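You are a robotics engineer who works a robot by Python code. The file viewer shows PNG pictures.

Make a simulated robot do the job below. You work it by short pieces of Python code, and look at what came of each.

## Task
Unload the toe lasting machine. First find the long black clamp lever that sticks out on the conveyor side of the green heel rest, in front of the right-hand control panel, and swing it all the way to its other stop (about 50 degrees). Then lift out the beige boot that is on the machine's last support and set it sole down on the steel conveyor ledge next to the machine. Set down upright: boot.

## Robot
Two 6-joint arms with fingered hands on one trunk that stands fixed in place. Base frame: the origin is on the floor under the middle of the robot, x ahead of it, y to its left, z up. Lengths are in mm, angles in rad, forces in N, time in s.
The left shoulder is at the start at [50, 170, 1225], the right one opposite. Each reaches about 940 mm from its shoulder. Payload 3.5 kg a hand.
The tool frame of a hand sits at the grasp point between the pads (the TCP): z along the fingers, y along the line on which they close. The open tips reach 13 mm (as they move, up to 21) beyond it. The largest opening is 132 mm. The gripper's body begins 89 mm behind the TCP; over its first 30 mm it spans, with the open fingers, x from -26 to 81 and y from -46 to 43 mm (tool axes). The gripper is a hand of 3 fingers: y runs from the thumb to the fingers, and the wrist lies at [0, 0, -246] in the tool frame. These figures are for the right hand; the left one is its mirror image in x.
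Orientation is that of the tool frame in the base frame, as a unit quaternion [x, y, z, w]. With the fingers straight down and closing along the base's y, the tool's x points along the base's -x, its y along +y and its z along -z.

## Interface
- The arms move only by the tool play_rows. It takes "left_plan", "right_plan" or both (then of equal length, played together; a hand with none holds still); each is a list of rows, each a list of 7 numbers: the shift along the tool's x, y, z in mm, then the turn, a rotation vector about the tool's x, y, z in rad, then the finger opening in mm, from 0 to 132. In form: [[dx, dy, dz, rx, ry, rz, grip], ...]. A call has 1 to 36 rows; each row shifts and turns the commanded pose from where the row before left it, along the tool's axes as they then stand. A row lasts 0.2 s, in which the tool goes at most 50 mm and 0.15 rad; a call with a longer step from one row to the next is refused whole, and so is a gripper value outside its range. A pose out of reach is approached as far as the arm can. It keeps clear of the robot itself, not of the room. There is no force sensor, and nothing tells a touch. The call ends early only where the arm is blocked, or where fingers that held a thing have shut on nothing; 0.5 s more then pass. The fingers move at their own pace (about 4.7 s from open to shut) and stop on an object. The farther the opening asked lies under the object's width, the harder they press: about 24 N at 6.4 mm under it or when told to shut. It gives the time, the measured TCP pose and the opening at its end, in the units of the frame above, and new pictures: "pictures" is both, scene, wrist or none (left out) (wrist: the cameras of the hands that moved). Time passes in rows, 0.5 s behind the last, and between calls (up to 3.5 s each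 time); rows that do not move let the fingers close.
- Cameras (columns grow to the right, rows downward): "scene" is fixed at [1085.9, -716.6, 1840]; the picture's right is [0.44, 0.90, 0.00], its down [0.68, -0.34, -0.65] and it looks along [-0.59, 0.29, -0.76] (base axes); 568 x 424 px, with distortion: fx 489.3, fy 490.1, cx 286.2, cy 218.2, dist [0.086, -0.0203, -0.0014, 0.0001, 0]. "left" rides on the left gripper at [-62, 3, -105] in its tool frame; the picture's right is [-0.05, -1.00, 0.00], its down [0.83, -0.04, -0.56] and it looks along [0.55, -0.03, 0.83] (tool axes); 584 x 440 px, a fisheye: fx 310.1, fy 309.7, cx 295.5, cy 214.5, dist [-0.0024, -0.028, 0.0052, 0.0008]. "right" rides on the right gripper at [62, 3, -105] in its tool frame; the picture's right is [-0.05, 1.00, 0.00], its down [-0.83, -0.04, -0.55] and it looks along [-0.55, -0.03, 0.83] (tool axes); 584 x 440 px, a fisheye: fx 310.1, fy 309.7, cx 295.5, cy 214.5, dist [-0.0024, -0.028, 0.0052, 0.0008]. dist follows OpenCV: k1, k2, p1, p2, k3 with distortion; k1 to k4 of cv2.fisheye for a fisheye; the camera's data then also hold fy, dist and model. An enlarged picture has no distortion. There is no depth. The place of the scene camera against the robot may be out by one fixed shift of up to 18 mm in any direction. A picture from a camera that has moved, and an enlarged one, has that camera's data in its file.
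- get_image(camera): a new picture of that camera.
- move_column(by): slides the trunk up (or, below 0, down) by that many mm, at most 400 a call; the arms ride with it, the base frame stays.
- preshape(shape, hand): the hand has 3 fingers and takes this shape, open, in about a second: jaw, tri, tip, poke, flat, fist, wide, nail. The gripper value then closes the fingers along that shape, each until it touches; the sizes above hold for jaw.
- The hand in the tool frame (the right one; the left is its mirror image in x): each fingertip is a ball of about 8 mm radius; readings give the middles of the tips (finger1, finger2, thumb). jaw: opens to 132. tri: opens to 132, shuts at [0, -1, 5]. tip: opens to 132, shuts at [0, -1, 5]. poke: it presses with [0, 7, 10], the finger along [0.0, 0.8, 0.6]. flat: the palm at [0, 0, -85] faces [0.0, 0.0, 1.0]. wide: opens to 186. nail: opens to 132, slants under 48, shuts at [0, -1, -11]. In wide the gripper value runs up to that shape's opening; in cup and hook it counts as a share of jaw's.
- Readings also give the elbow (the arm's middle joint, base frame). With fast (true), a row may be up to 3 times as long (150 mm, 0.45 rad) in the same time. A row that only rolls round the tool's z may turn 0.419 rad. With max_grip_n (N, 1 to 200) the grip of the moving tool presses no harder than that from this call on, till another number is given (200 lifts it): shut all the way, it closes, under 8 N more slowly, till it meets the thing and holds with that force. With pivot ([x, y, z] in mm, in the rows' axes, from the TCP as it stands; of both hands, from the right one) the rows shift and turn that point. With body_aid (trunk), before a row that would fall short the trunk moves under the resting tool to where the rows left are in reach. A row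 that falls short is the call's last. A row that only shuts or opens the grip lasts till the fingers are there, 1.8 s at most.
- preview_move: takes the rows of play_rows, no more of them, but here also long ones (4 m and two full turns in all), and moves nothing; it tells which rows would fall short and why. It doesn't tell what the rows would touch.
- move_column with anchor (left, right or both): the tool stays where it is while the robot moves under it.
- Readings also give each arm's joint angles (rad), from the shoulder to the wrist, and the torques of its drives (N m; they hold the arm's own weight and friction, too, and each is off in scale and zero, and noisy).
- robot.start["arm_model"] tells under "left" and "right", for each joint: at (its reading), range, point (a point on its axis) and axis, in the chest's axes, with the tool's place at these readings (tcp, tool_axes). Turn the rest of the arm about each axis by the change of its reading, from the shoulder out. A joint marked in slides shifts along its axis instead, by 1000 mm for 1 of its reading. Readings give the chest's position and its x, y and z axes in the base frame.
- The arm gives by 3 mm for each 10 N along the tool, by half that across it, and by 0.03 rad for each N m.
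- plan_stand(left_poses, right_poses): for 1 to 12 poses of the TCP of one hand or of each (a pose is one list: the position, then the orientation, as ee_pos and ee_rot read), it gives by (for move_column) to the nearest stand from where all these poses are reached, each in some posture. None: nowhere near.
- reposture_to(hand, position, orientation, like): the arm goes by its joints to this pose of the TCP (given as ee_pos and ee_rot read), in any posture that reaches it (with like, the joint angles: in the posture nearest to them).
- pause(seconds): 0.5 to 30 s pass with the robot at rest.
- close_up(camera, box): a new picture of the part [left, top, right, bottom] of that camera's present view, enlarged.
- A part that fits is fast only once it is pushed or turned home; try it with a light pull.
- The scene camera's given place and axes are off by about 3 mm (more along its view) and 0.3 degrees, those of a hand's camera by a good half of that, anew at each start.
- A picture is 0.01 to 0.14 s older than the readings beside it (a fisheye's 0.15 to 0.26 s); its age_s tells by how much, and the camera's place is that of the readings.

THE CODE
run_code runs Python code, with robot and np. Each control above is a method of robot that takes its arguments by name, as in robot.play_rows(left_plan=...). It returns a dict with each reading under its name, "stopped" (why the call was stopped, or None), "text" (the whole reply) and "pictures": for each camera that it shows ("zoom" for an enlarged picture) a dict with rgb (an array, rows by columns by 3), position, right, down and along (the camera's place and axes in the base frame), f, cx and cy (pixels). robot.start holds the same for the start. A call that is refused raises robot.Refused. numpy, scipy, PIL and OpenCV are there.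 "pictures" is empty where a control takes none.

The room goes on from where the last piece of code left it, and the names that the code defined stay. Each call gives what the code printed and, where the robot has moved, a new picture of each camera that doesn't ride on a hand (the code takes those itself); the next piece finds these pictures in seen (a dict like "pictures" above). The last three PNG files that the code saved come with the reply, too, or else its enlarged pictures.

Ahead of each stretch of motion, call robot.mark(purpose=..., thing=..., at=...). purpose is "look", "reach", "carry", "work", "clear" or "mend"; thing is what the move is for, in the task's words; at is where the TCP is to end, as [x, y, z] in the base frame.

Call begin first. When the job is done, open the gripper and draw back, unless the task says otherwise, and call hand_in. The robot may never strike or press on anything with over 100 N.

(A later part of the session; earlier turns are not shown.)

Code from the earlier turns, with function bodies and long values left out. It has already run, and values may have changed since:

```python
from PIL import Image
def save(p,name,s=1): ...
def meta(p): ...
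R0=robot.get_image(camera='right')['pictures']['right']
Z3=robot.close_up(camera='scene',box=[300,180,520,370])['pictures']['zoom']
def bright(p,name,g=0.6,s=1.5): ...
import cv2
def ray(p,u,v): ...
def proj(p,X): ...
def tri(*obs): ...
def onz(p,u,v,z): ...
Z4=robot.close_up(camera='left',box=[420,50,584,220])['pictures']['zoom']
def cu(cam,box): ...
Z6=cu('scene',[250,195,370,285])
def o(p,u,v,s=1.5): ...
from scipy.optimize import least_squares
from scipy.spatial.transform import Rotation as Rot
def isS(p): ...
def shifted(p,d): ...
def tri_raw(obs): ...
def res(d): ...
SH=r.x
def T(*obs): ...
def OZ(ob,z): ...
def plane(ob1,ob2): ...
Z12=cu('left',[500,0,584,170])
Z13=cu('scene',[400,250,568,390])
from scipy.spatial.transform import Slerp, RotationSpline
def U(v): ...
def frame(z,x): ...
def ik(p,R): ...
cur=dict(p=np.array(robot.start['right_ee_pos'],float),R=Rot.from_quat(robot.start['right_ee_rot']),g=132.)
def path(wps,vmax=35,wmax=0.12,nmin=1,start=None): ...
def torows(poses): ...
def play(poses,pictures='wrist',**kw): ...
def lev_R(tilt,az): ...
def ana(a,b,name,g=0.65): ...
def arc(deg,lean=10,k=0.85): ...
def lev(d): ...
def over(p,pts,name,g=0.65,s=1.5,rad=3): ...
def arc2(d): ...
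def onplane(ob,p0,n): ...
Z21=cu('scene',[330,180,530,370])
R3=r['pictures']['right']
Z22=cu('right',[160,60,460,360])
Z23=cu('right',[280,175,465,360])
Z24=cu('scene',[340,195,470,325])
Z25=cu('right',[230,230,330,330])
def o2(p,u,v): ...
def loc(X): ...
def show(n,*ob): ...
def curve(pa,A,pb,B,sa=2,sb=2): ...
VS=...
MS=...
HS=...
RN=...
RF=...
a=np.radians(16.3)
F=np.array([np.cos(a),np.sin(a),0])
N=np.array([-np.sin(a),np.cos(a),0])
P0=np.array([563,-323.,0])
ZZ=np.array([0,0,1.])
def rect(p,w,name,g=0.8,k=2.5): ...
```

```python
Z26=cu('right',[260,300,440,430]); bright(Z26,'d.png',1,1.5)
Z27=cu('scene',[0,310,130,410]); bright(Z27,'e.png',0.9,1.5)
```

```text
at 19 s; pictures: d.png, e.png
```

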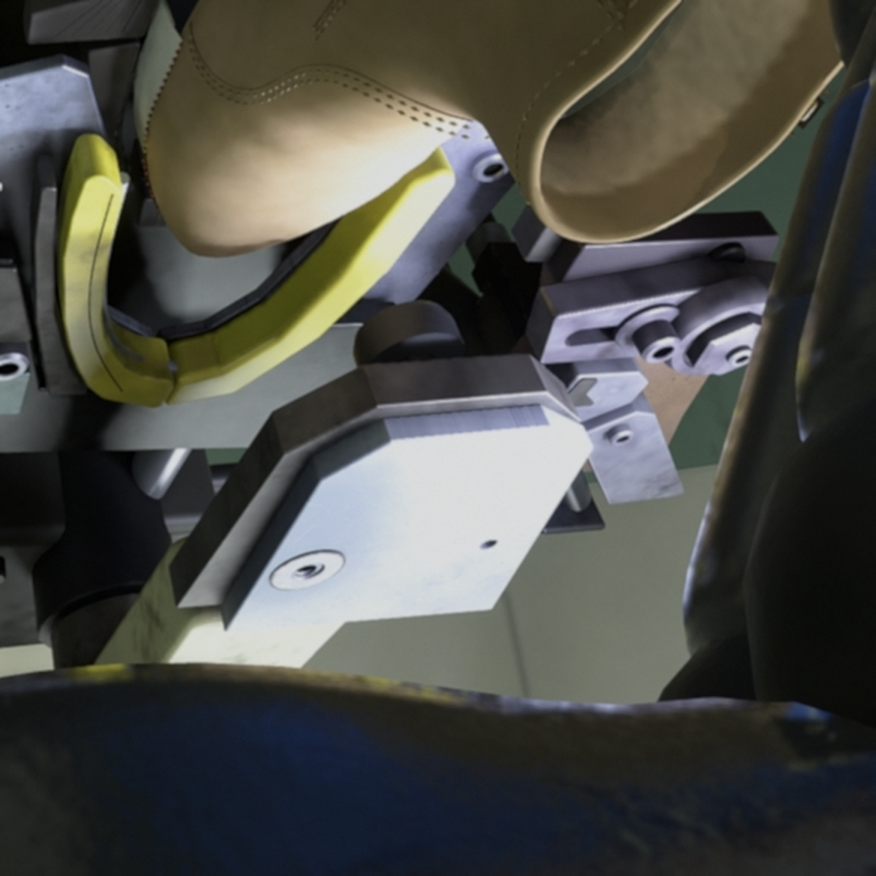

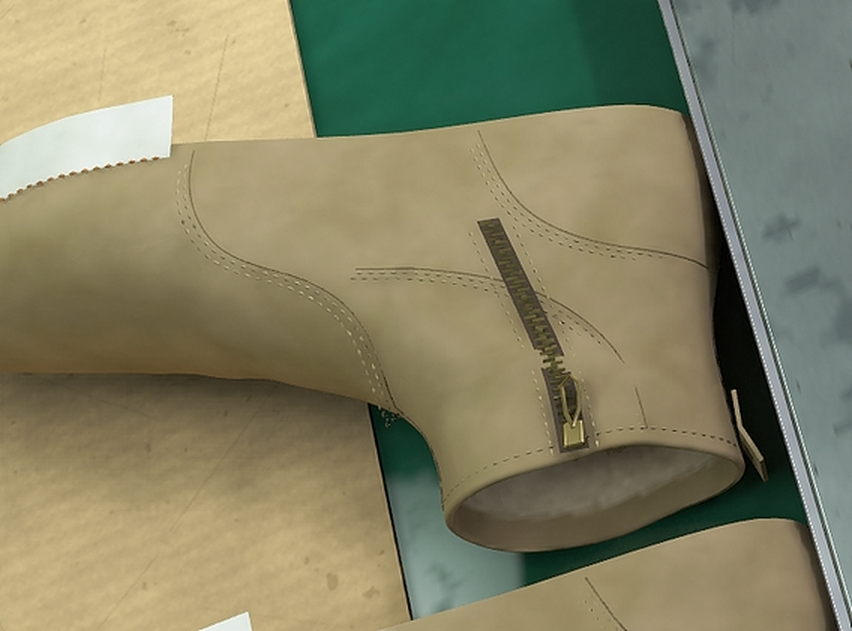

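```python
show('wp hole',o(Z13,618,106),o(Z26,308,570))
show('wp top c1',o(Z13,384,30),o(Z26,388,440))
show('wp top c2',o(Z13,413,73),o(Z26,318,478))
show('wp top c3',o(Z13,733,190),o(Z26,226,628))
show('wp low c1',o(Z13,363,78),o(Z26,365,364))
show('wp low c2',o(Z13,392,137),o(Z26,272,410))
show('wp low c3',o(Z13,692,268),o(Z26,171,566))
show('yellow apex',o(Z13,737,402),o(Z26,168,404))
TI=np.radians(20); Ub=F*np.cos(TI)+ZZ*np.sin(TI); Vb=-F*np.sin(TI)+ZZ*np.cos(TI); Ob=P0+48*F+1026*ZZ
def B(s,l,h): return Ob+s*Ub+l*N+h*Vb
RB=frame(-Vb,-Ub); GB=B(104,0,53); preB=B(104,0,165)
print(GB,loc(GB),ik(GB,RB),preB,ik(preB,RB))
sl=Slerp([0,1],Rot.concatenate([cur['R'],RB]))
pp=path([(np.array([610,-425,1212.]),sl(0.45),132),(preB,RB,132)],vmax=28)
for p,R,g in pp: print(p.round(0),ik(p,R),loc(p+R.apply([[12,75,13],[-12,75,13]])).tolist(),loc(ik(p,R)['w']))
print(robot.preview_move(right_plan=torows(pp))['text'])
```

```text
wp hole [ 857.8 -211.9 1235.7] [ 314.1   23.9 1235.7] [2.2, 2.2]
wp top c1 [ 786.1 -237.8 1205.5] [ 238.    19.2 1205.5] [1.9, 1.9]
wp top c2 [ 809.  -247.6 1213.5] [ 257.3    3.3 1213.5] [1.3, 1.3]
wp top c3 [ 902.5 -214.3 1250.1] [ 356.4    9.  1250.1] [2.4, 2.4]
wp low c1 [ 788.7 -241.1 1183.3] [ 239.6   15.3 1183.3] [3.0, 3.0]
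wp low c2 [ 817.9 -256.5 1193.1] [ 263.3   -7.7 1193.1] [1.9, 1.9]
wp low c3 [ 912.2 -230.5 1230.3] [ 361.1   -9.2 1230.3] [2.6, 2.6]
yellow apex [ 939.8 -206.9 1172.4] [ 394.2    5.7 1172.4] [4.4, 4.4]
[ 685.472 -287.187 1111.374] [ 127.6    0.  1111.4] {'w': array([ 605., -311., 1343.]), 'd': 585, 'az': -14, 'el': 12, 'q5': np.float64(0.18), 'bend': np.float64(1.47), 'q7': np.float64(-2.1)} [ 648.706 -297.938 1216.619] {'w': array([ 568., -322., 1448.]), 'd': 585, 'az': -16, 'el': 22, 'q5': np.float64(0.19), 'bend': np.float64(1.66), 'q7': np.float64(-2.1)}
[ 570. -485. 1171.] {'w': array([ 514., -545., 1403.]), 'd': 623, 'az': -39, 'el': 17, 'q5': np.float64(0.35), 'bend': np.float64(1.82), 'q7': np.float64(-2.82)} [[-74.5, -90.0, 1158.6], [-53.4, -81.7, 1166.5]] [-109.3 -199.3 1403. ]
[ 579. -474. 1183.] {'w': array([ 521., -532., 1414.]), 'd': 624, 'az': -38, 'el': 18, 'q5': np.float64(0.35), 'bend': np.float64(1.82), 'q7': np.float64(-2.77)} [[-60.4, -81.2, 1169.9], [-39.0, -73.6, 1177.8]] [ -99.  -188.8 1414. ]
[ 592. -457. 1198.] {'w': array([ 530., -510., 1430.]), 'd': 624, 'az': -35, 'el': 19, 'q5': np.float64(0.34), 'bend': np.float64(1.81), 'q7': np.float64(-2.68)} [[-39.7, -66.8, 1184.9], [-18.0, -60.2, 1192.8]] [ -84.2 -170.2 1430. ]
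[ 603. -438. 1209.] {'w': array([ 537., -487., 1441.]), 'd': 621, 'az': -33, 'el': 20, 'q5': np.float64(0.33), 'bend': np.float64(1.79), 'q7': np.float64(-2.59)} [[-19.9, -50.9, 1195.1], [2.1, -45.3, 1203.1]] [ -71.  -150.1 1441. ]
[ 613. -419. 1213.] {'w': array([ 544., -463., 1444.]), 'd': 616, 'az': -31, 'el': 21, 'q5': np.float64(0.31), 'bend': np.float64(1.77), 'q7': np.float64(-2.51)} [[-1.5, -33.4, 1198.4], [20.6, -28.9, 1206.4]] [ -57.5 -129.  1444. ]
[ 622. -397. 1214.] {'w': array([ 550., -438., 1446.]), 'd': 609, 'az': -28, 'el': 21, 'q5': np.float64(0.29), 'bend': np.float64(1.75), 'q7': np.float64(-2.43)} [[16.1, -14.6, 1199.4], [38.4, -11.0, 1207.4]] [ -44.8 -106.7 1446. ]
[ 630. -374. 1215.] {'w': array([ 556., -411., 1447.]), 'd': 603, 'az': -25, 'el': 22, 'q5': np.float64(0.27), 'bend': np.float64(1.72), 'q7': np.float64(-2.35)} [[33.5, 5.6, 1200.1], [55.9, 8.3, 1208.2]] [ -31.4  -82.5 1447. ]
[ 637. -350. 1216.] {'w': array([ 561., -383., 1447.]), 'd': 597, 'az': -23, 'el': 22, 'q5': np.float64(0.25), 'bend': np.float64(1.7), 'q7': np.float64(-2.27)} [[50.5, 27.2, 1200.5], [73.0, 29.0, 1208.6]] [ -18.8  -57.  1447. ]
[ 644. -325. 1216.] {'w': array([ 565., -353., 1448.]), 'd': 591, 'az': -20, 'el': 22, 'q5': np.float64(0.22), 'bend': np.float64(1.68), 'q7': np.float64(-2.18)} [[66.9, 50.3, 1200.6], [89.4, 51.2, 1208.7]] [  -6.5  -29.4 1448. ]
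[ 647. -307. 1217.] {'w': array([ 567., -332., 1448.]), 'd': 587, 'az': -17, 'el': 22, 'q5': np.float64(0.2), 'bend': np.float64(1.67), 'q7': np.float64(-2.13)} [[77.4, 66.6, 1200.4], [99.9, 66.9, 1208.6]] [   1.3   -9.8 1448. ]
[ 649. -298. 1217.] {'w': array([ 568., -322., 1448.]), 'd': 585, 'az': -16, 'el': 22, 'q5': np.float64(0.19), 'bend': np.float64(1.66), 'q7': np.float64(-2.1)} [[82.5, 75.0, 1200.3], [105.0, 75.0, 1208.5]] [   5.1   -0.4 1448. ]
every row is in reach
right fingertips at the last pose, as now bent (base frame): [[619.0, -231.0, 1206.0], [641.0, -225.0, 1214.0], [672.0, -371.0, 1210.0]]
at 19 s; pictures: scene
```

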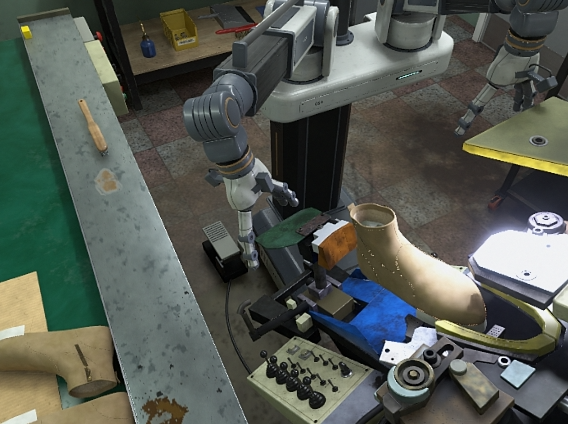

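```python
robot.mark(purpose='reach',thing='beige boot',at=[float(x) for x in GB])
r=play(pp)
R4=r['pictures']['right']
Z28=cu('right',[150,40,440,400])
mid=[B(4,0,126),B(98,0,129),B(115,0,85),B(170,0,58),B(230,0,35)]
over(Z28,[mid,[B(104,l,48) for l in (-40,40)],VS],'a.png',1,2); over(R4,[mid,[B(104,l,48) for l in (-66,66)]],'b.png',0.9,2)
```

```text
stopped None t 21.6 pos [ 650.6 -299.8 1215.1] err [ 1.894 -1.862 -1.519] roterr [0.003 0.006 0.008] open 130.2
 q [0.297, 1.944, 0.0, 0.173, 0.195, -1.66, -2.114] tau [0.33, 12.17, -1.19, 9.22, 0.09, 0.29, 0.21] tips [[12.4, 74.9, 5.1], [-11.6, 73.8, 5.0], [0.0, -75.2, 4.6]] chest [-6.9, 7.5, 1225.0]
at 22 s; pictures: scene, a.png, b.png
```

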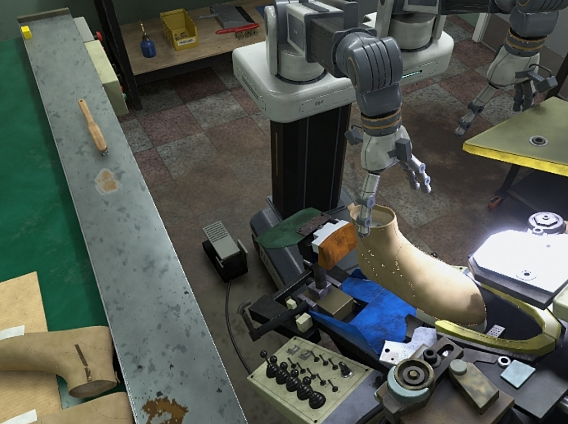

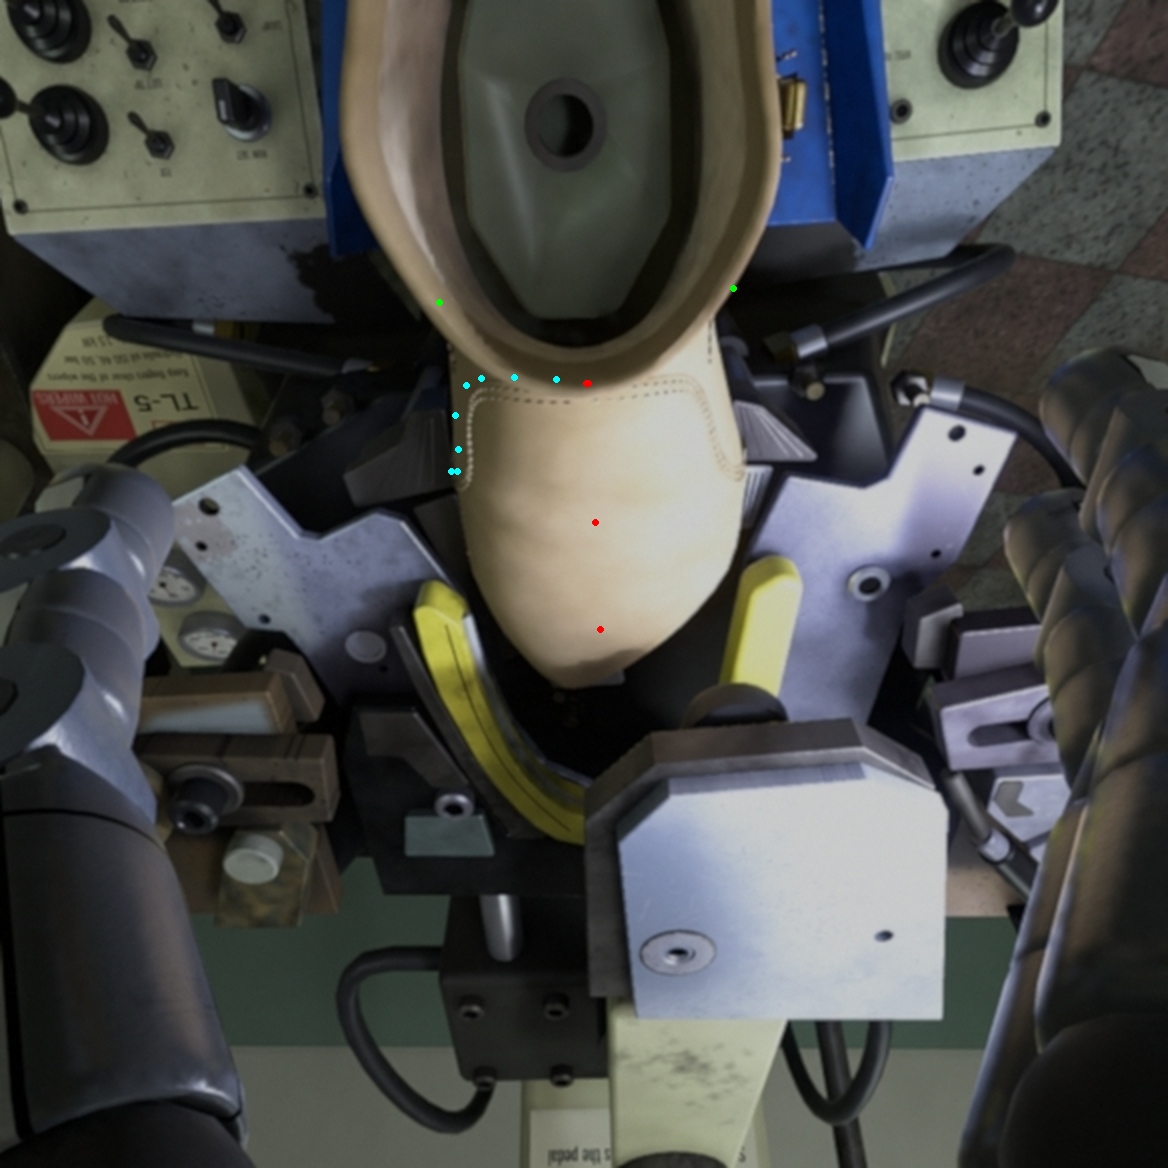

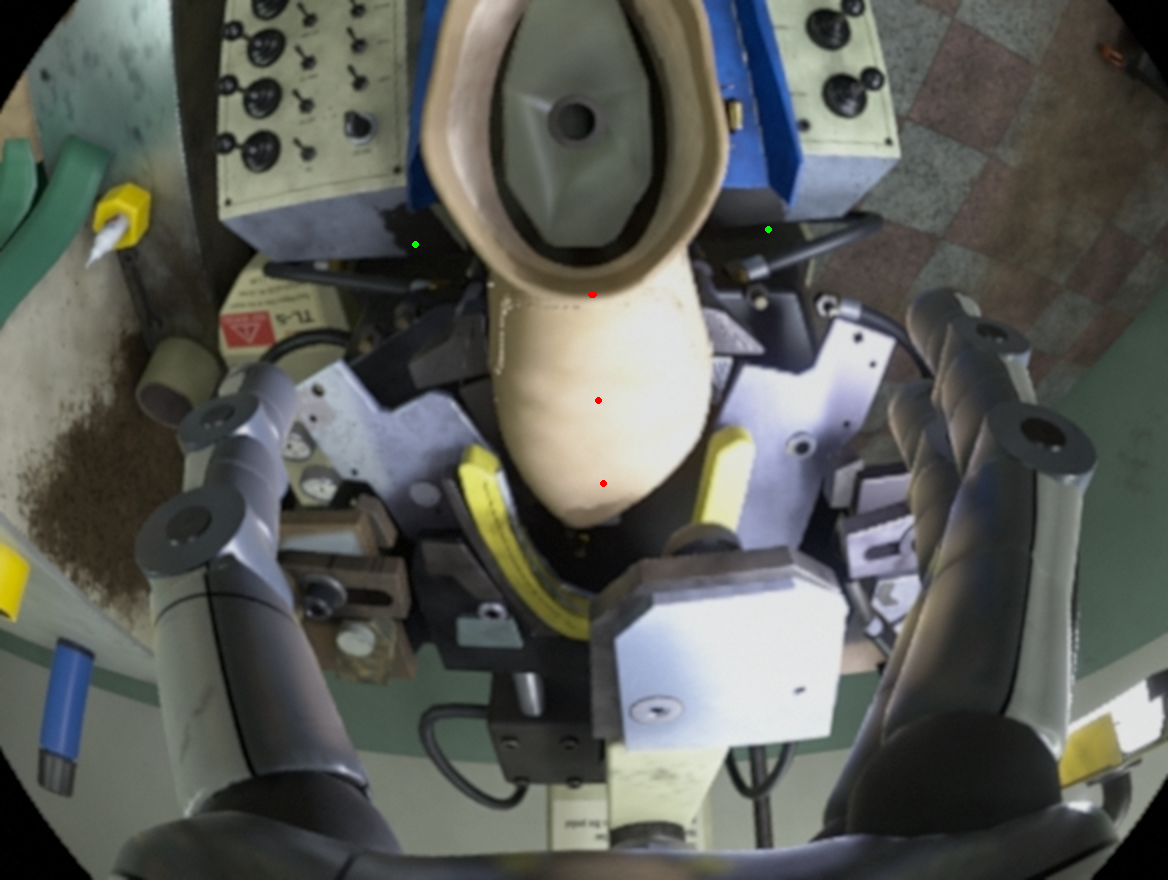

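```python
def bl(X): X=np.array(X)-Ob; return np.stack([X@Ub,X@N,X@Vb],-1).round(1)
print('pad',bl(show('pad',o2(Z28,730,684),o(Z26,418,301))))
print('wp',bl(show('wp',o2(Z28,653,732),o(Z26,365,364))))
print('rimfront',bl(show('rf',o2(Z28,572,377),o2(Z24,492,172))))
GB=B(108,0,54)
pp=path([(GB,RB,108)],vmax=22)
pp+=[(GB,RB,0)]
r=play(pp,max_grip_n=200)
R5=r['pictures']['right']
BOXB=[310,130,530,370]
B0s=cu('scene',BOXB); bright(B0s,'a.png',0.8,2); bright(R5,'b.png',0.8,2)
B0l=cu('left',[480,0,584,200]); bright(B0l,'c.png',1.2,1.5)
```

```text
pad [ 782.9 -213.2 1166.5] [ 241.9   43.7 1166.5] [1.0, 1.0]
pad [230.2  43.7  65.7]
wp [ 785.5 -241.5 1185.9] [ 236.4   15.8 1185.9] [0.5, 0.5]
wp [231.8  15.8  85.8]
rf [ 655.  -297.7 1180.9] [  95.4   -1.5 1180.9] [1.4, 1.4]
rimfront [ 97.5  -1.5 129.3]
stopped None t 25.9 pos [ 689.5 -287.2 1110.9] err [ 0.749 -0.972 -2.782] roterr [0.    0.002 0.003] open 66.9
 q [0.258, 1.761, 0.0, 0.176, 0.183, -1.47, -2.107] tau [-0.28, 13.13, -1.23, 5.79, 0.14, 0.35, 0.24] tips [[12.5, 38.9, 5.0], [-11.4, 40.6, 5.5], [0.2, -45.6, 4.4]] chest [-6.8, 7.5, 1225.0]
at 26 s; pictures: scene, a.png, b.png, c.png
```

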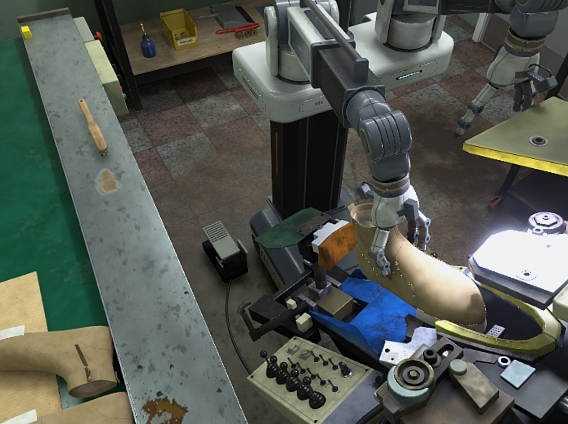

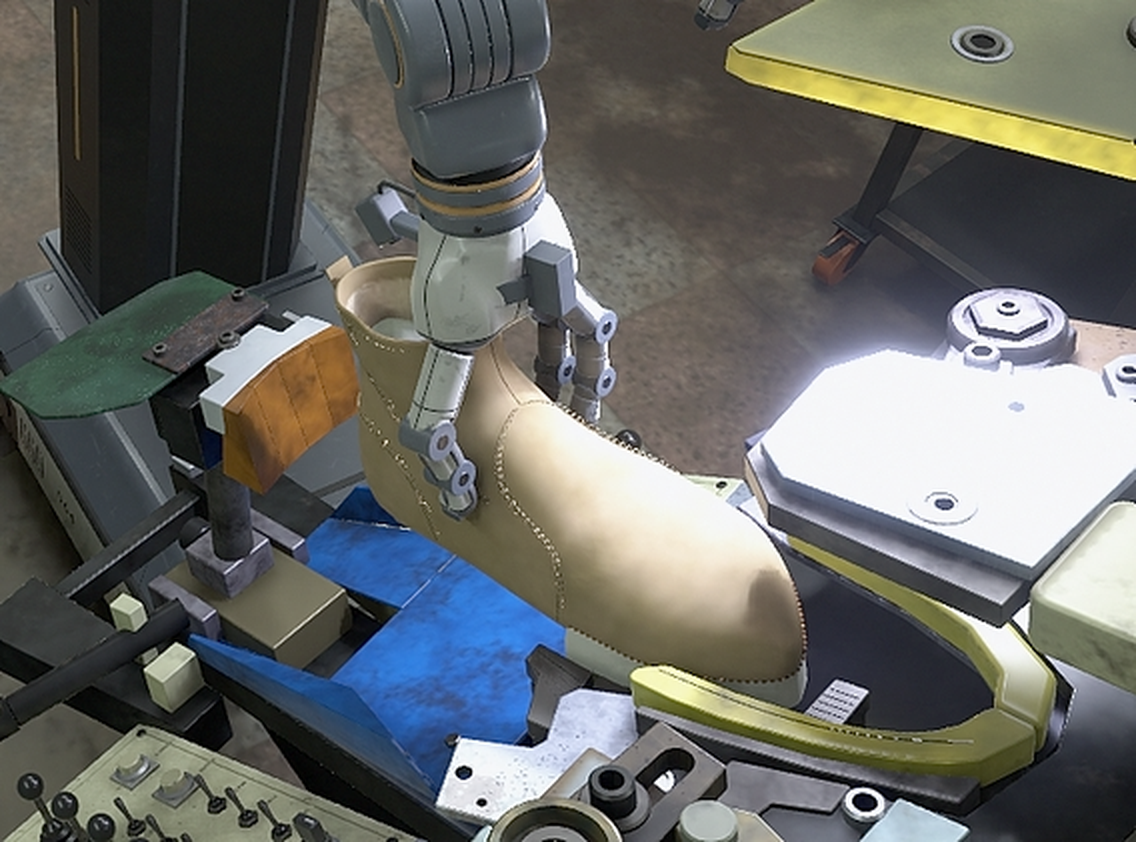

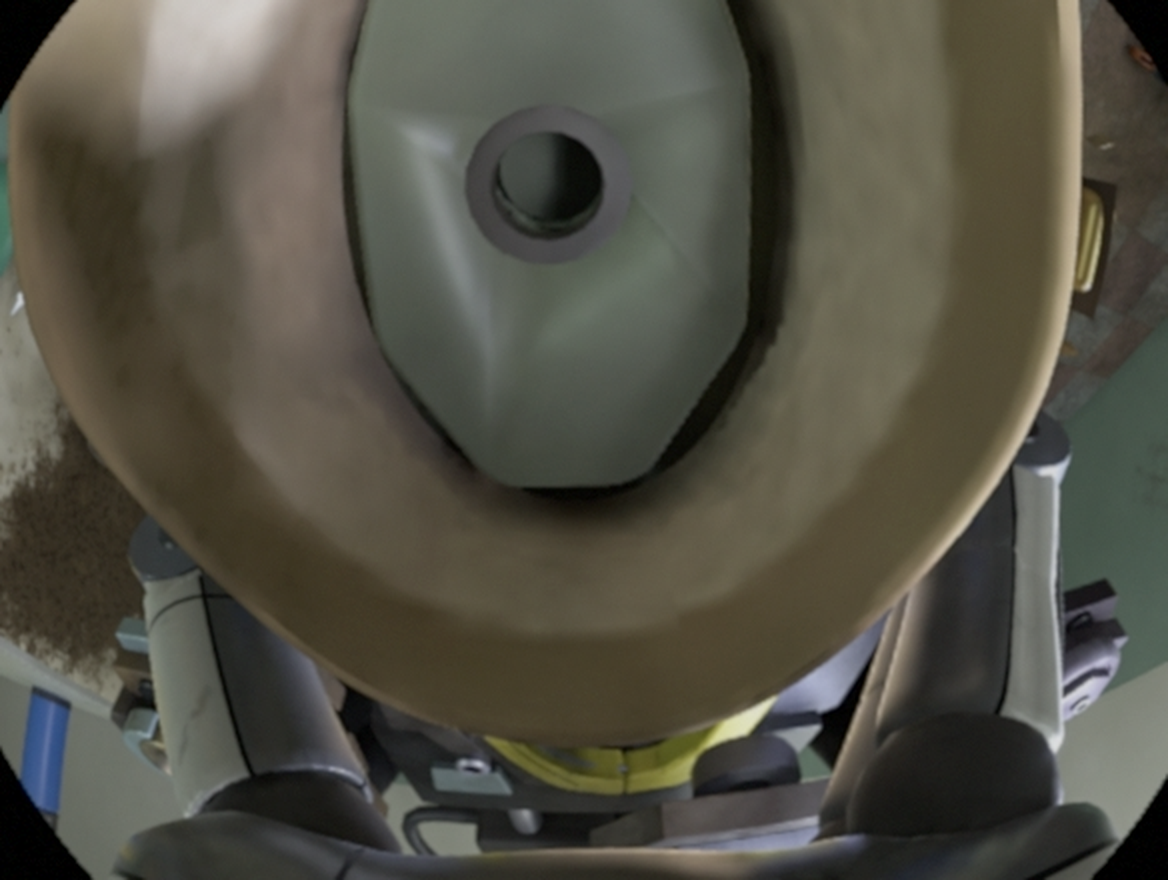

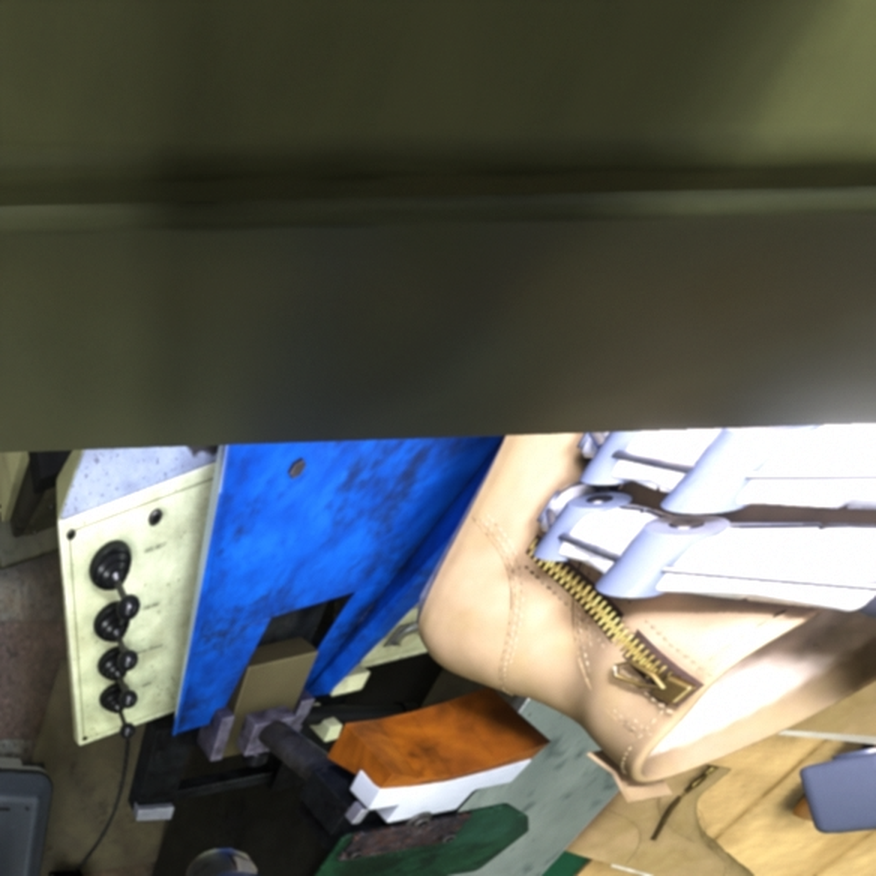

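```python
PLACE=np.array([330,-730,878.])
robot.mark(purpose='carry',thing='beige boot',at=[float(x) for x in PLACE])
L1=B(103,0,80)
r=play(path([(L1,RB,0)],vmax=8))
R6=r['pictures']['right']
B1s=cu('scene',BOXB); bright(B1s,'a.png',0.8,2); ana(R5,R6,'b.png',0.8)
```

```text
stopped None t 27.4 pos [ 676.2 -291.3 1133.8] err [ 0.493 -1.258 -2.603] roterr [-0.001  0.006  0.005] open 66.6
 q [0.269, 1.805, 0.0, 0.169, 0.183, -1.517, -2.11] tau [-0.07, 19.67, -1.32, 7.92, 0.48, 1.09, 0.2] tips [[12.1, 38.7, 4.8], [-11.4, 40.6, 5.5], [0.2, -45.6, 4.4]] chest [-4.9, 6.7, 1227.0]
at 27 s; pictures: scene, a.png, b.png
```

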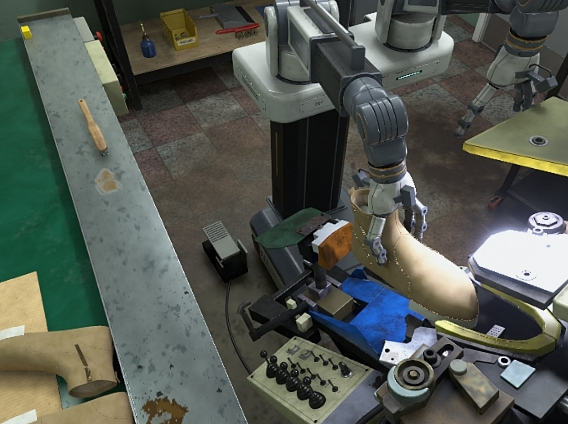

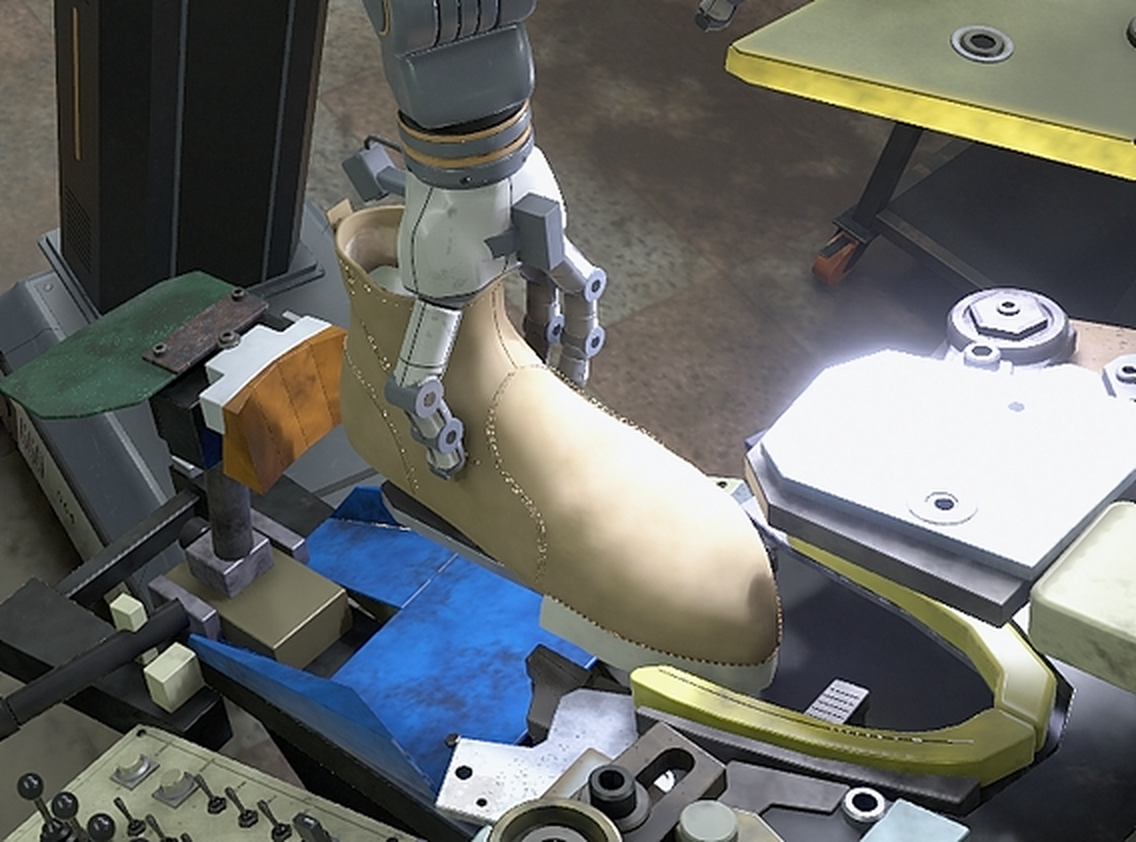

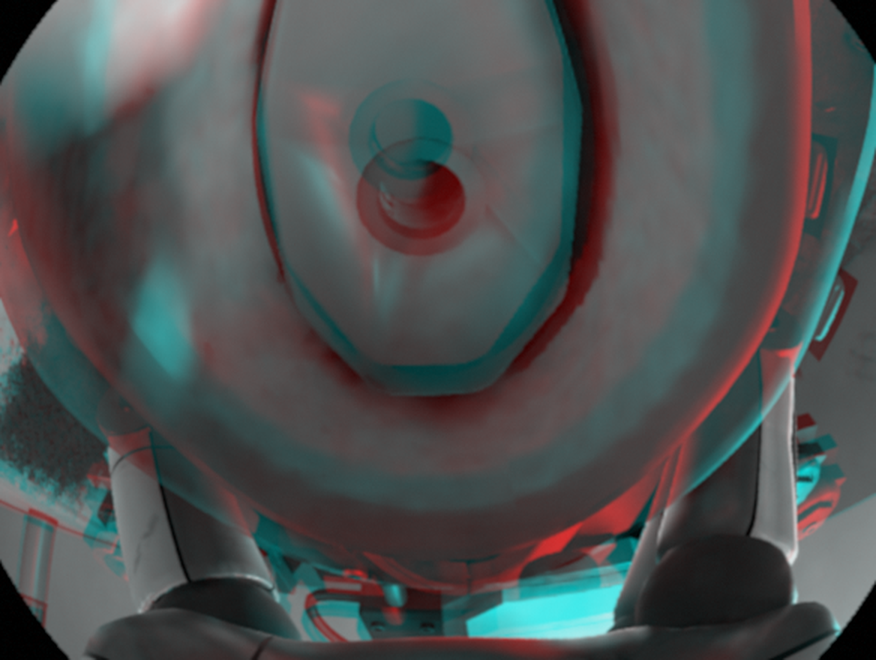

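```python
thim=show('thimble',o2(Z28,566,125),o2(R5,549,184)); print(bl(thim))
lf1=show('lastfront1',o2(Z28,540,318),o2(R5,505,486)); lf2=show('lastfront2',o2(Z28,605,318),o2(R5,630,486))
zp=show('zip',o2(Z28,797,104),o2(R5,1093,241)); print(bl(lf1),bl(lf2),bl(zp))
def near(ob,X):
    oo,d=ray(shifted(ob[0],SH),ob[1],ob[2]); return oo+d*((np.array(X)-oo)@d)
FE={'tabA':near(o2(B0s,325,267),[565,-331.2,1148.4]),'tabB':near(o2(B0s,346,256),[561.1,-315.1,1147.8]),
'vamp':near(o2(B0s,521,403),[684.9,-287.4,1145.1]),'skT':near(o2(B0s,566,629),[779.8,-313.2,1089.6]),'skB':near(o2(B0s,566,656),[785.9,-314.3,1072.3]),
'heel':near(o2(B0s,436,540),[692.1,-327.8,1056.4]),'thim':thim,'lf1':lf1,'lf2':lf2,'zip':zp}
def fitboot(obs,x0=None):
    def rs(x):
        out=[]
        for k,ob in obs:
            X=GB+Rot.from_rotvec(x[:3]).apply(FE[k]-GB)+x[3:]; oo,d=ray(shifted(ob[0],SH),ob[1],ob[2]); out.append(np.cross(X-oo,d))
        return np.concatenate(out)
    s=least_squares(rs,np.zeros(6) if x0 is None else x0); print('rms',np.sqrt((s.fun**2).mean()).round(2)); return Rot.from_rotvec(s.x[:3]),s.x[3:]
Q,t=fitboot([('tabA',o2(B1s,327,210)),('tabB',o2(B1s,348,199)),('vamp',o2(B1s,515,367)),('skT',o2(B1s,543,595)),('skB',o2(B1s,540,622)),('heel',o2(B1s,415,493)),('thim',o(R6,411,197)),('zip',o(R6,831,311))])
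print('rot about s,l,h deg',np.degrees([Q.as_rotvec()@v for v in (Ub,N,Vb)]),'t',[t@v for v in (Ub,N,Vb)])
for q in [(10,0,0),(170,0,0),(230,0,0),(265,0,0),(265,0,-18)]: print(q,bl(GB+Q.apply(B(*q)-GB)+t))
bright(R6,'a.png',0.8,1.5); bright(cu('scene',[370,260,500,360]),'b.png',0.6); bright(cu('left',[480,0,584,200]),'c.png',1.1)
```

```text
thimble [ 630.9 -305.8 1136.9] [  70.    -2.5 1136.9] [0.7, 0.7]
[58.6 -2.5 96.7]
lastfront1 [ 665.1 -304.1 1150.4] [ 103.3  -10.5 1150.4] [1.0, 1.0]
lastfront2 [ 662.5 -289.6 1149.9] [ 104.9    4.1 1149.9] [0.1, 0.1]
zip [ 607.5 -273.6 1163. ] [  56.6   34.9 1163. ] [0.3, 0.3]
[ 94.5 -10.5  98. ] [95.8  4.1 97. ] [ 54.9  34.9 125.8]
rms 0.58
rot about s,l,h deg [-0.618  5.968 -1.433] t [np.float64(-2.370646862334042), np.float64(-1.258675640904514), np.float64(26.215673003668297)]
(10, 0, 0) [ 2.6  0.7 36.7]
(170, 0, 0) [161.7  -3.4  20.1]
(230, 0, 0) [221.3  -4.9  13.8]
(265, 0, 0) [256.1  -5.8  10.2]
(265, 0, -18) [254.2  -5.9  -7.7]
at 27 s; pictures: a.png, b.png, c.png
```

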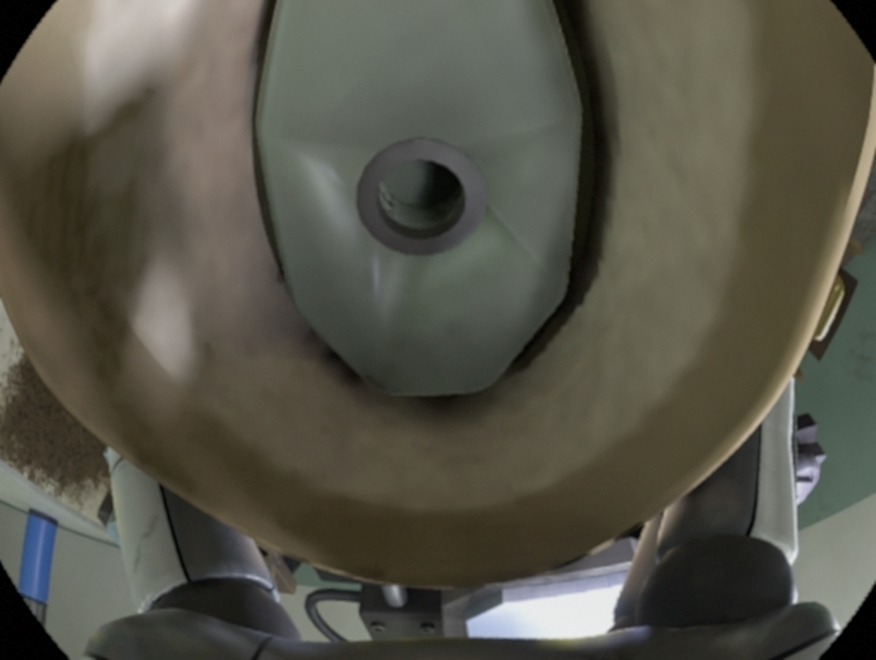

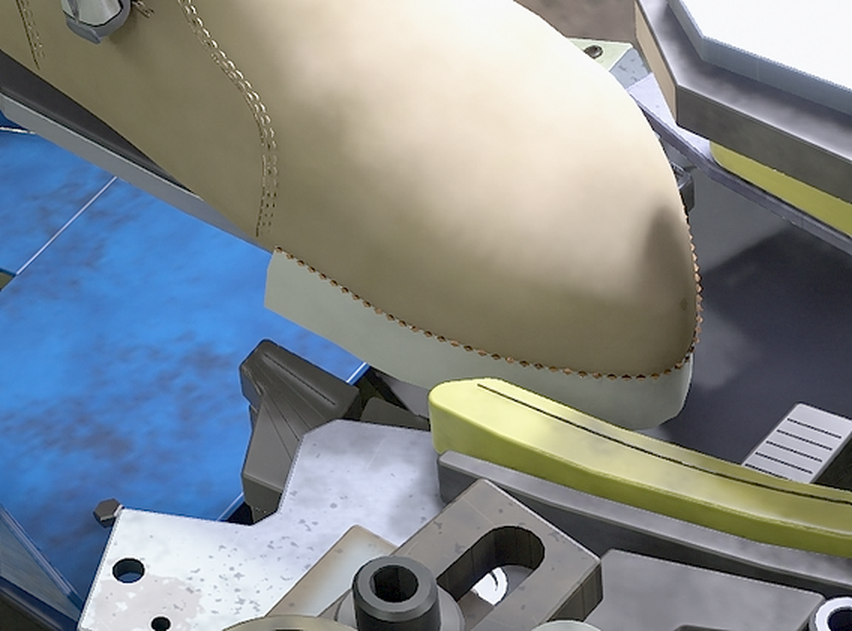

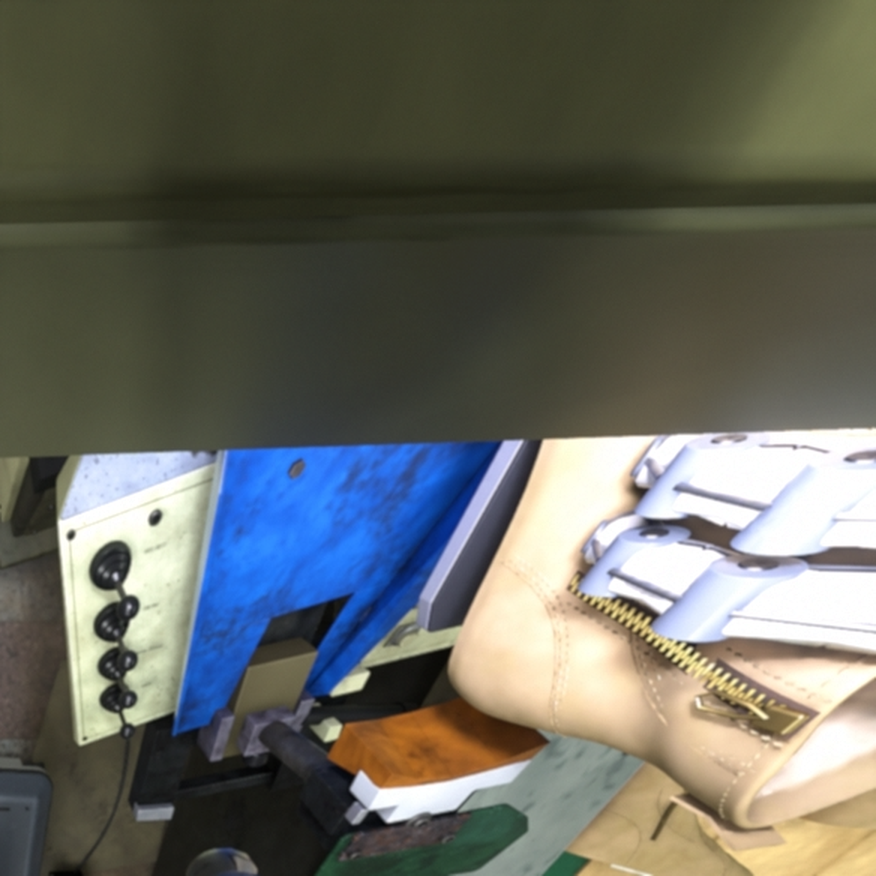

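```python
OB=[show('slot corner',o(Z13,250,391),o2(Z28,336,764)),show('bolt',o(Z13,188,462),o2(Z28,193,815)),show('brown corner',o(Z13,160,424),o2(Z28,268,700)),show('knob',o(Z13,117,560),(R3,173,376))]
print(bl(np.array(OB)))
OB+= [[829,-313.7,1119.3],[822.7,-403.3,1090.6],[785.5,-241.5,1185.9],[817.9,-256.5,1193.1],[782.9,-213.2,1166.5],[569.7,-381.6,1053.9],[560,-325,1054],[505,-352,1040],[530,-545,895],[495,-472,1018],[447,-480,999]]
OB=np.array(OB,float)
pm=np.array(r['right_ee_pos']); Rm=Rot.from_quat(r['right_ee_rot'])
shape=[(0,0,0),(20,30,0),(20,-30,0),(80,42,0),(80,-42,0),(170,54,-18),(170,-54,-18),(170,0,58),(220,45,-18),(220,-45,-18),(220,35,25),(220,-35,25),(230,0,38),(270,0,-18),(268,0,15),(0,0,128)]
def inhand(Q,t,pm,Rm): return Rm.inv().apply(np.array([GB+Q.apply(B(*q)-GB)+t for q in shape])-pm)
BH=inhand(Q,t,pm,Rm)
def RP(tilt,az=0):
    t_=np.radians(tilt);a_=np.radians(az); f=np.array([np.cos(a_),np.sin(a_),0]); return frame(f*np.sin(t_)-ZZ*np.cos(t_),-f)
PLACE=np.array([400,-730,878.])
wps=[(B(88,0,116),RB,0),(B(58,-14,150),RB,0),(np.array([545,-470,1175.]),RP(16,10),0),(np.array([430,-690,1075.]),RP(11,3),0),(PLACE+[0,0,60],RP(9,1.5),0)]
pp=path(wps,vmax=24)
print(len(pp))
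for p,R,g in pp:
    W=p+R.apply(BH); D=np.linalg.norm(W[:,None]-OB,axis=2); i,j=np.unravel_index(D.argmin(),D.shape); k=ik(p,R)
    print(p.round(0),'low',W[:,2].min().round(0),'clr',D.min().round(0),shape[i],j,k['d'],k['bend'],k['q7'])
print(robot.preview_move(right_plan=torows(pp))['text'])
```

```text
slot corner [ 868.1 -345.9 1169.8] [ 286.4 -107.6 1169.8] [4.1, 4.1]
bolt [ 884.8 -392.3 1188.6] [ 289.4 -156.8 1188.6] [1.0, 1.0]
brown corner [ 858.7 -372.6 1151.1] [ 269.9 -130.6 1151.1] [2.2, 2.2]
knob [ 902.2 -434.6 1192.6] [ 294.2 -202.3 1192.6] [0.6, 0.6]
[[ 273.2 -107.6   53.6]
 [ 282.5 -156.8   70.2]
 [ 251.3 -130.6   41.7]
 [ 288.4 -202.3   72.3]]
30
[ 671. -291. 1143.] low 1068.0 clr 25.0 (220, 35, 25) 8 579 1.53 -2.1
[ 661. -294. 1155.] low 1080.0 clr 24.0 (230, 0, 38) 6 574 1.56 -2.1
[ 644. -300. 1170.] low 1095.0 clr 21.0 (268, 0, 15) 7 565 1.59 -2.11
[ 626. -313. 1183.] low 1108.0 clr 29.0 (268, 0, 15) 6 557 1.63 -2.14
[ 611. -328. 1187.] low 1112.0 clr 47.0 (268, 0, 15) 6 550 1.65 -2.16
[ 599. -346. 1186.] low 1112.0 clr 70.0 (268, 0, 15) 6 547 1.66 -2.18
[ 589. -366. 1185.] low 1112.0 clr 76.0 (80, 42, 0) 10 546 1.67 -2.21
[ 579. -389. 1183.] low 1111.0 clr 78.0 (80, 42, 0) 10 548 1.69 -2.23
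[ 569. -412. 1181.] low 1110.0 clr 76.0 (80, 42, 0) 9 551 1.69 -2.26
[ 560. -435. 1179.] low 1109.0 clr 78.0 (80, 42, 0) 9 556 1.7 -2.29
[ 551. -458. 1177.] low 1107.0 clr 83.0 (170, 54, -18) 9 560 1.71 -2.31
[ 541. -479. 1174.] low 1105.0 clr 81.0 (170, 54, -18) 9 564 1.71 -2.34
[ 530. -500. 1170.] low 1102.0 clr 86.0 (170, 54, -18) 9 568 1.71 -2.37
[ 519. -523. 1165.] low 1097.0 clr 93.0 (80, 42, 0) 13 573 1.71 -2.4
[ 507. -546. 1158.] low 1092.0 clr 93.0 (80, 42, 0) 13 579 1.71 -2.43
[ 496. -569. 1150.] low 1085.0 clr 99.0 (80, 42, 0) 13 585 1.71 -2.47
[ 484. -591. 1142.] low 1077.0 clr 105.0 (170, 54, -18) 13 592 1.7 -2.5
[ 473. -612. 1132.] low 1068.0 clr 109.0 (170, 54, -18) 13 599 1.69 -2.52
[ 463. -633. 1122.] low 1058.0 clr 117.0 (170, 54, -18) 13 606 1.68 -2.55
[ 453. -651. 1111.] low 1048.0 clr 129.0 (170, 54, -18) 13 613 1.67 -2.57
[ 444. -667. 1099.] low 1037.0 clr 141.0 (170, 54, -18) 13 619 1.65 -2.59
[ 436. -681. 1086.] low 1024.0 clr 153.0 (170, 54, -18) 12 624 1.64 -2.6
[ 429. -691. 1073.] low 1010.0 clr 150.0 (170, 54, -18) 12 627 1.62 -2.61
[ 423. -700. 1057.] low 994.0 clr 146.0 (170, 54, -18) 12 630 1.6 -2.63
[ 417. -709. 1038.] low 974.0 clr 141.0 (170, 54, -18) 12 633 1.57 -2.64
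[ 412. -716. 1015.] low 951.0 clr 138.0 (170, 54, -18) 12 636 1.54 -2.65
[ 407. -722.  991.] low 926.0 clr 137.0 (220, 45, -18) 12 638 1.51 -2.66
[ 403. -727.  965.] low 900.0 clr 138.0 (220, 45, -18) 12 641 1.47 -2.67
[ 401. -729.  947.] low 882.0 clr 141.0 (220, 45, -18) 12 643 1.44 -2.67
[ 400. -730.  938.] low 872.0 clr 143.0 (220, 45, -18) 12 644 1.43 -2.67
every row is in reach
right fingertips at the last pose, as now bent (base frame): [[389.0, -694.0, 929.0], [413.0, -690.0, 933.0], [403.0, -777.0, 932.0]]
at 27 s; pictures: scene
```

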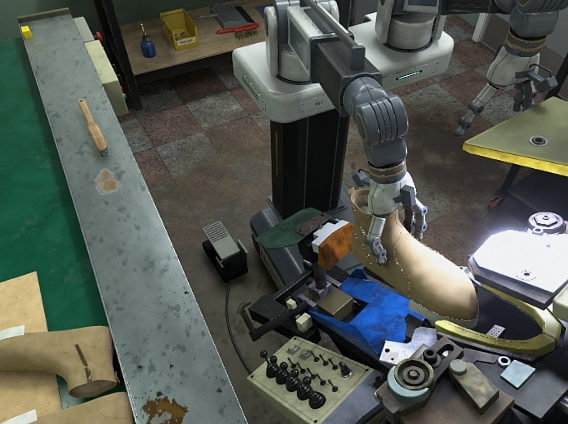

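```python
robot.mark(purpose='carry',thing='beige boot',at=[float(x) for x in PLACE])
r=play(pp)
R7=r['pictures']['right']
BOXP=[40,210,230,400]
B2s=cu('scene',BOXP); bright(B2s,'a.png',0.8,2); bright(R7,'b.png',0.8,1.5)
```

```text
stopped None t 33.9 pos [ 401.4 -733.5  934.5] err [ 1.4 -3.5 -3.5] roterr [-0.     0.001  0.004] open 66.6
 q [1.059, 1.491, 0.0, 0.234, 0.138, -1.424, -2.672] tau [-0.61, 21.22, -0.87, -2.29, 0.3, 0.29, 0.25] tips [[12.1, 38.7, 4.8], [-11.4, 40.6, 5.5], [0.2, -45.6, 4.4]] chest [-6.1, 5.1, 1224.6]
at 34 s; pictures: scene, a.png, b.png
```

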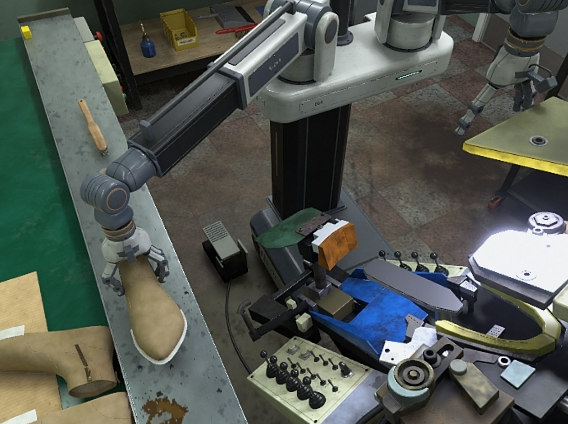

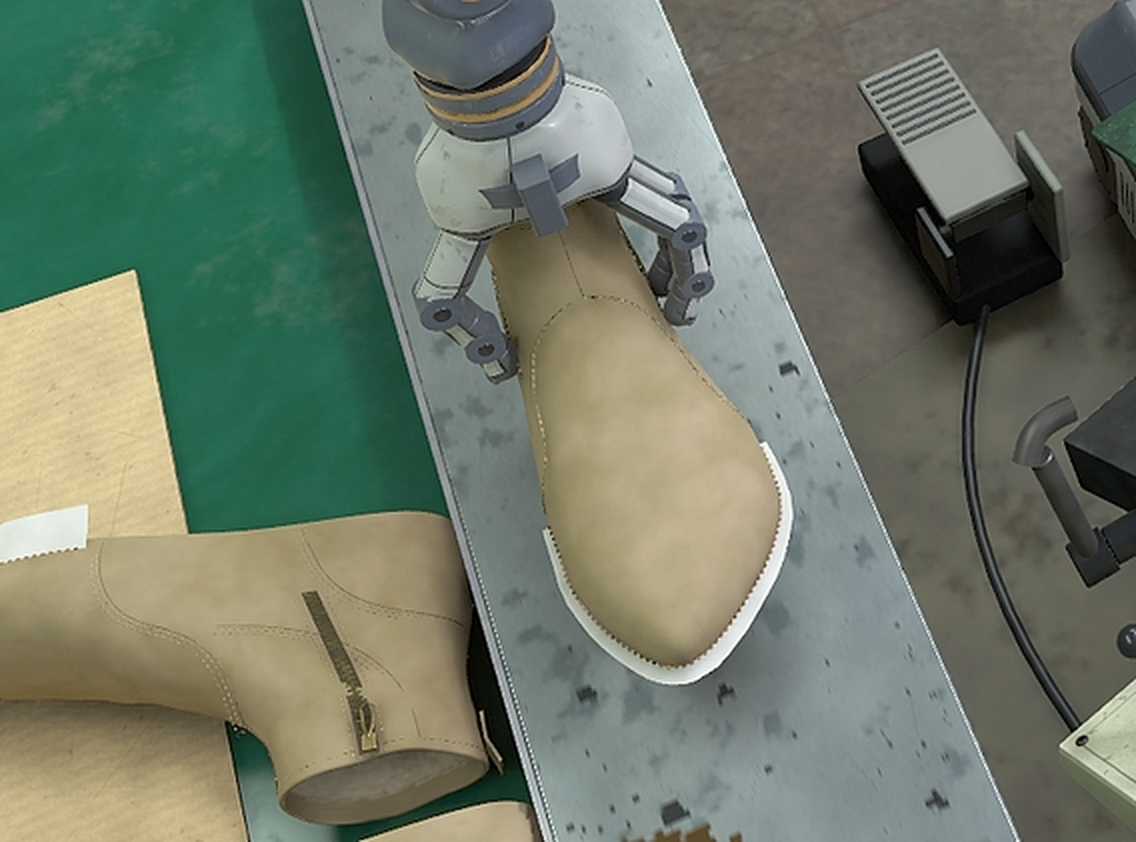

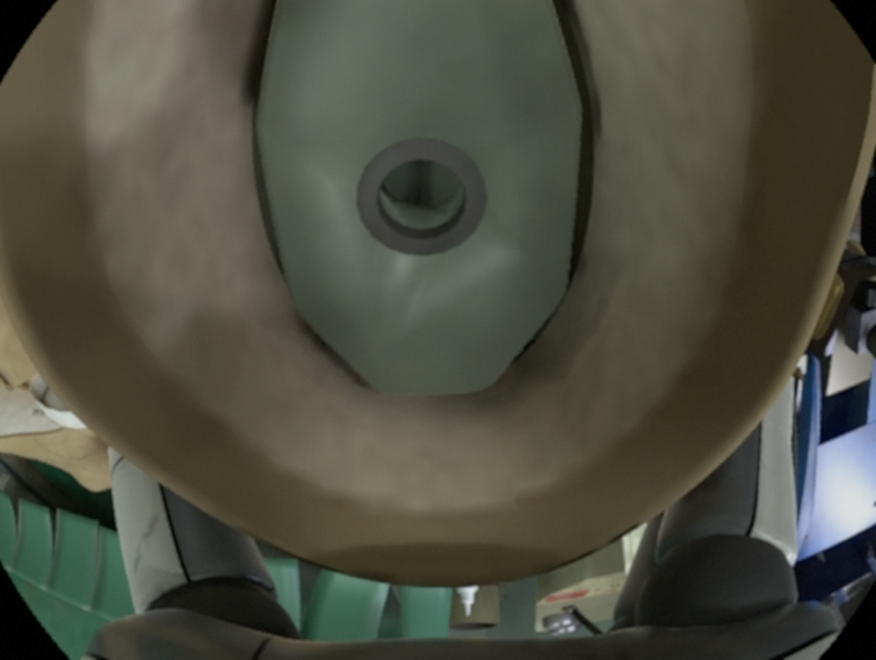

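```python
Z30=cu('scene',[350,240,490,345]); bright(Z30,'a.png',0.7)
Z31=cu('left',[500,5,584,100]); bright(Z31,'b.png',0.8)
pm2=np.array(r['right_ee_pos']); Rm2=Rot.from_quat(r['right_ee_rot'])
W=pm2+Rm2.apply(BH)
for q,w in zip(shape,W): print(q,w.round(1))
upH=Rm.inv().apply(Q.apply(Vb)); fwH=Rm.inv().apply(Q.apply(Ub)); print('boot up',Rm2.apply(upH),'fw',Rm2.apply(fwH))
```

```text
(0, 0, 0) [ 299.6 -733.9  877.6]
(20, 30, 0) [ 319.6 -703.9  878.4]
(20, -30, 0) [ 319.6 -763.9  879. ]
(80, 42, 0) [ 379.5 -691.9  881.8]
(80, -42, 0) [ 379.5 -775.9  882.6]
(170, 54, -18) [ 470.4 -680.1  868.9]
(170, -54, -18) [ 470.3 -788.1  870. ]
(170, 0, 58) [ 466.  -733.3  945.3]
(220, 45, -18) [ 520.3 -689.1  871.9]
(220, -45, -18) [ 520.3 -779.1  872.8]
(220, 35, 25) [ 517.8 -698.6  914.9]
(220, -35, 25) [ 517.8 -768.6  915.6]
(230, 0, 38) [ 527.  -733.5  928.8]
(270, 0, -18) [ 570.2 -734.1  875.2]
(268, 0, 15) [ 566.3 -733.7  908. ]
(0, 0, 128) [ 292.2 -732.6 1005.3]
boot up [-0.058  0.01   0.998] fw [ 0.998 -0.     0.058]
at 34 s; pictures: a.png, b.png
```

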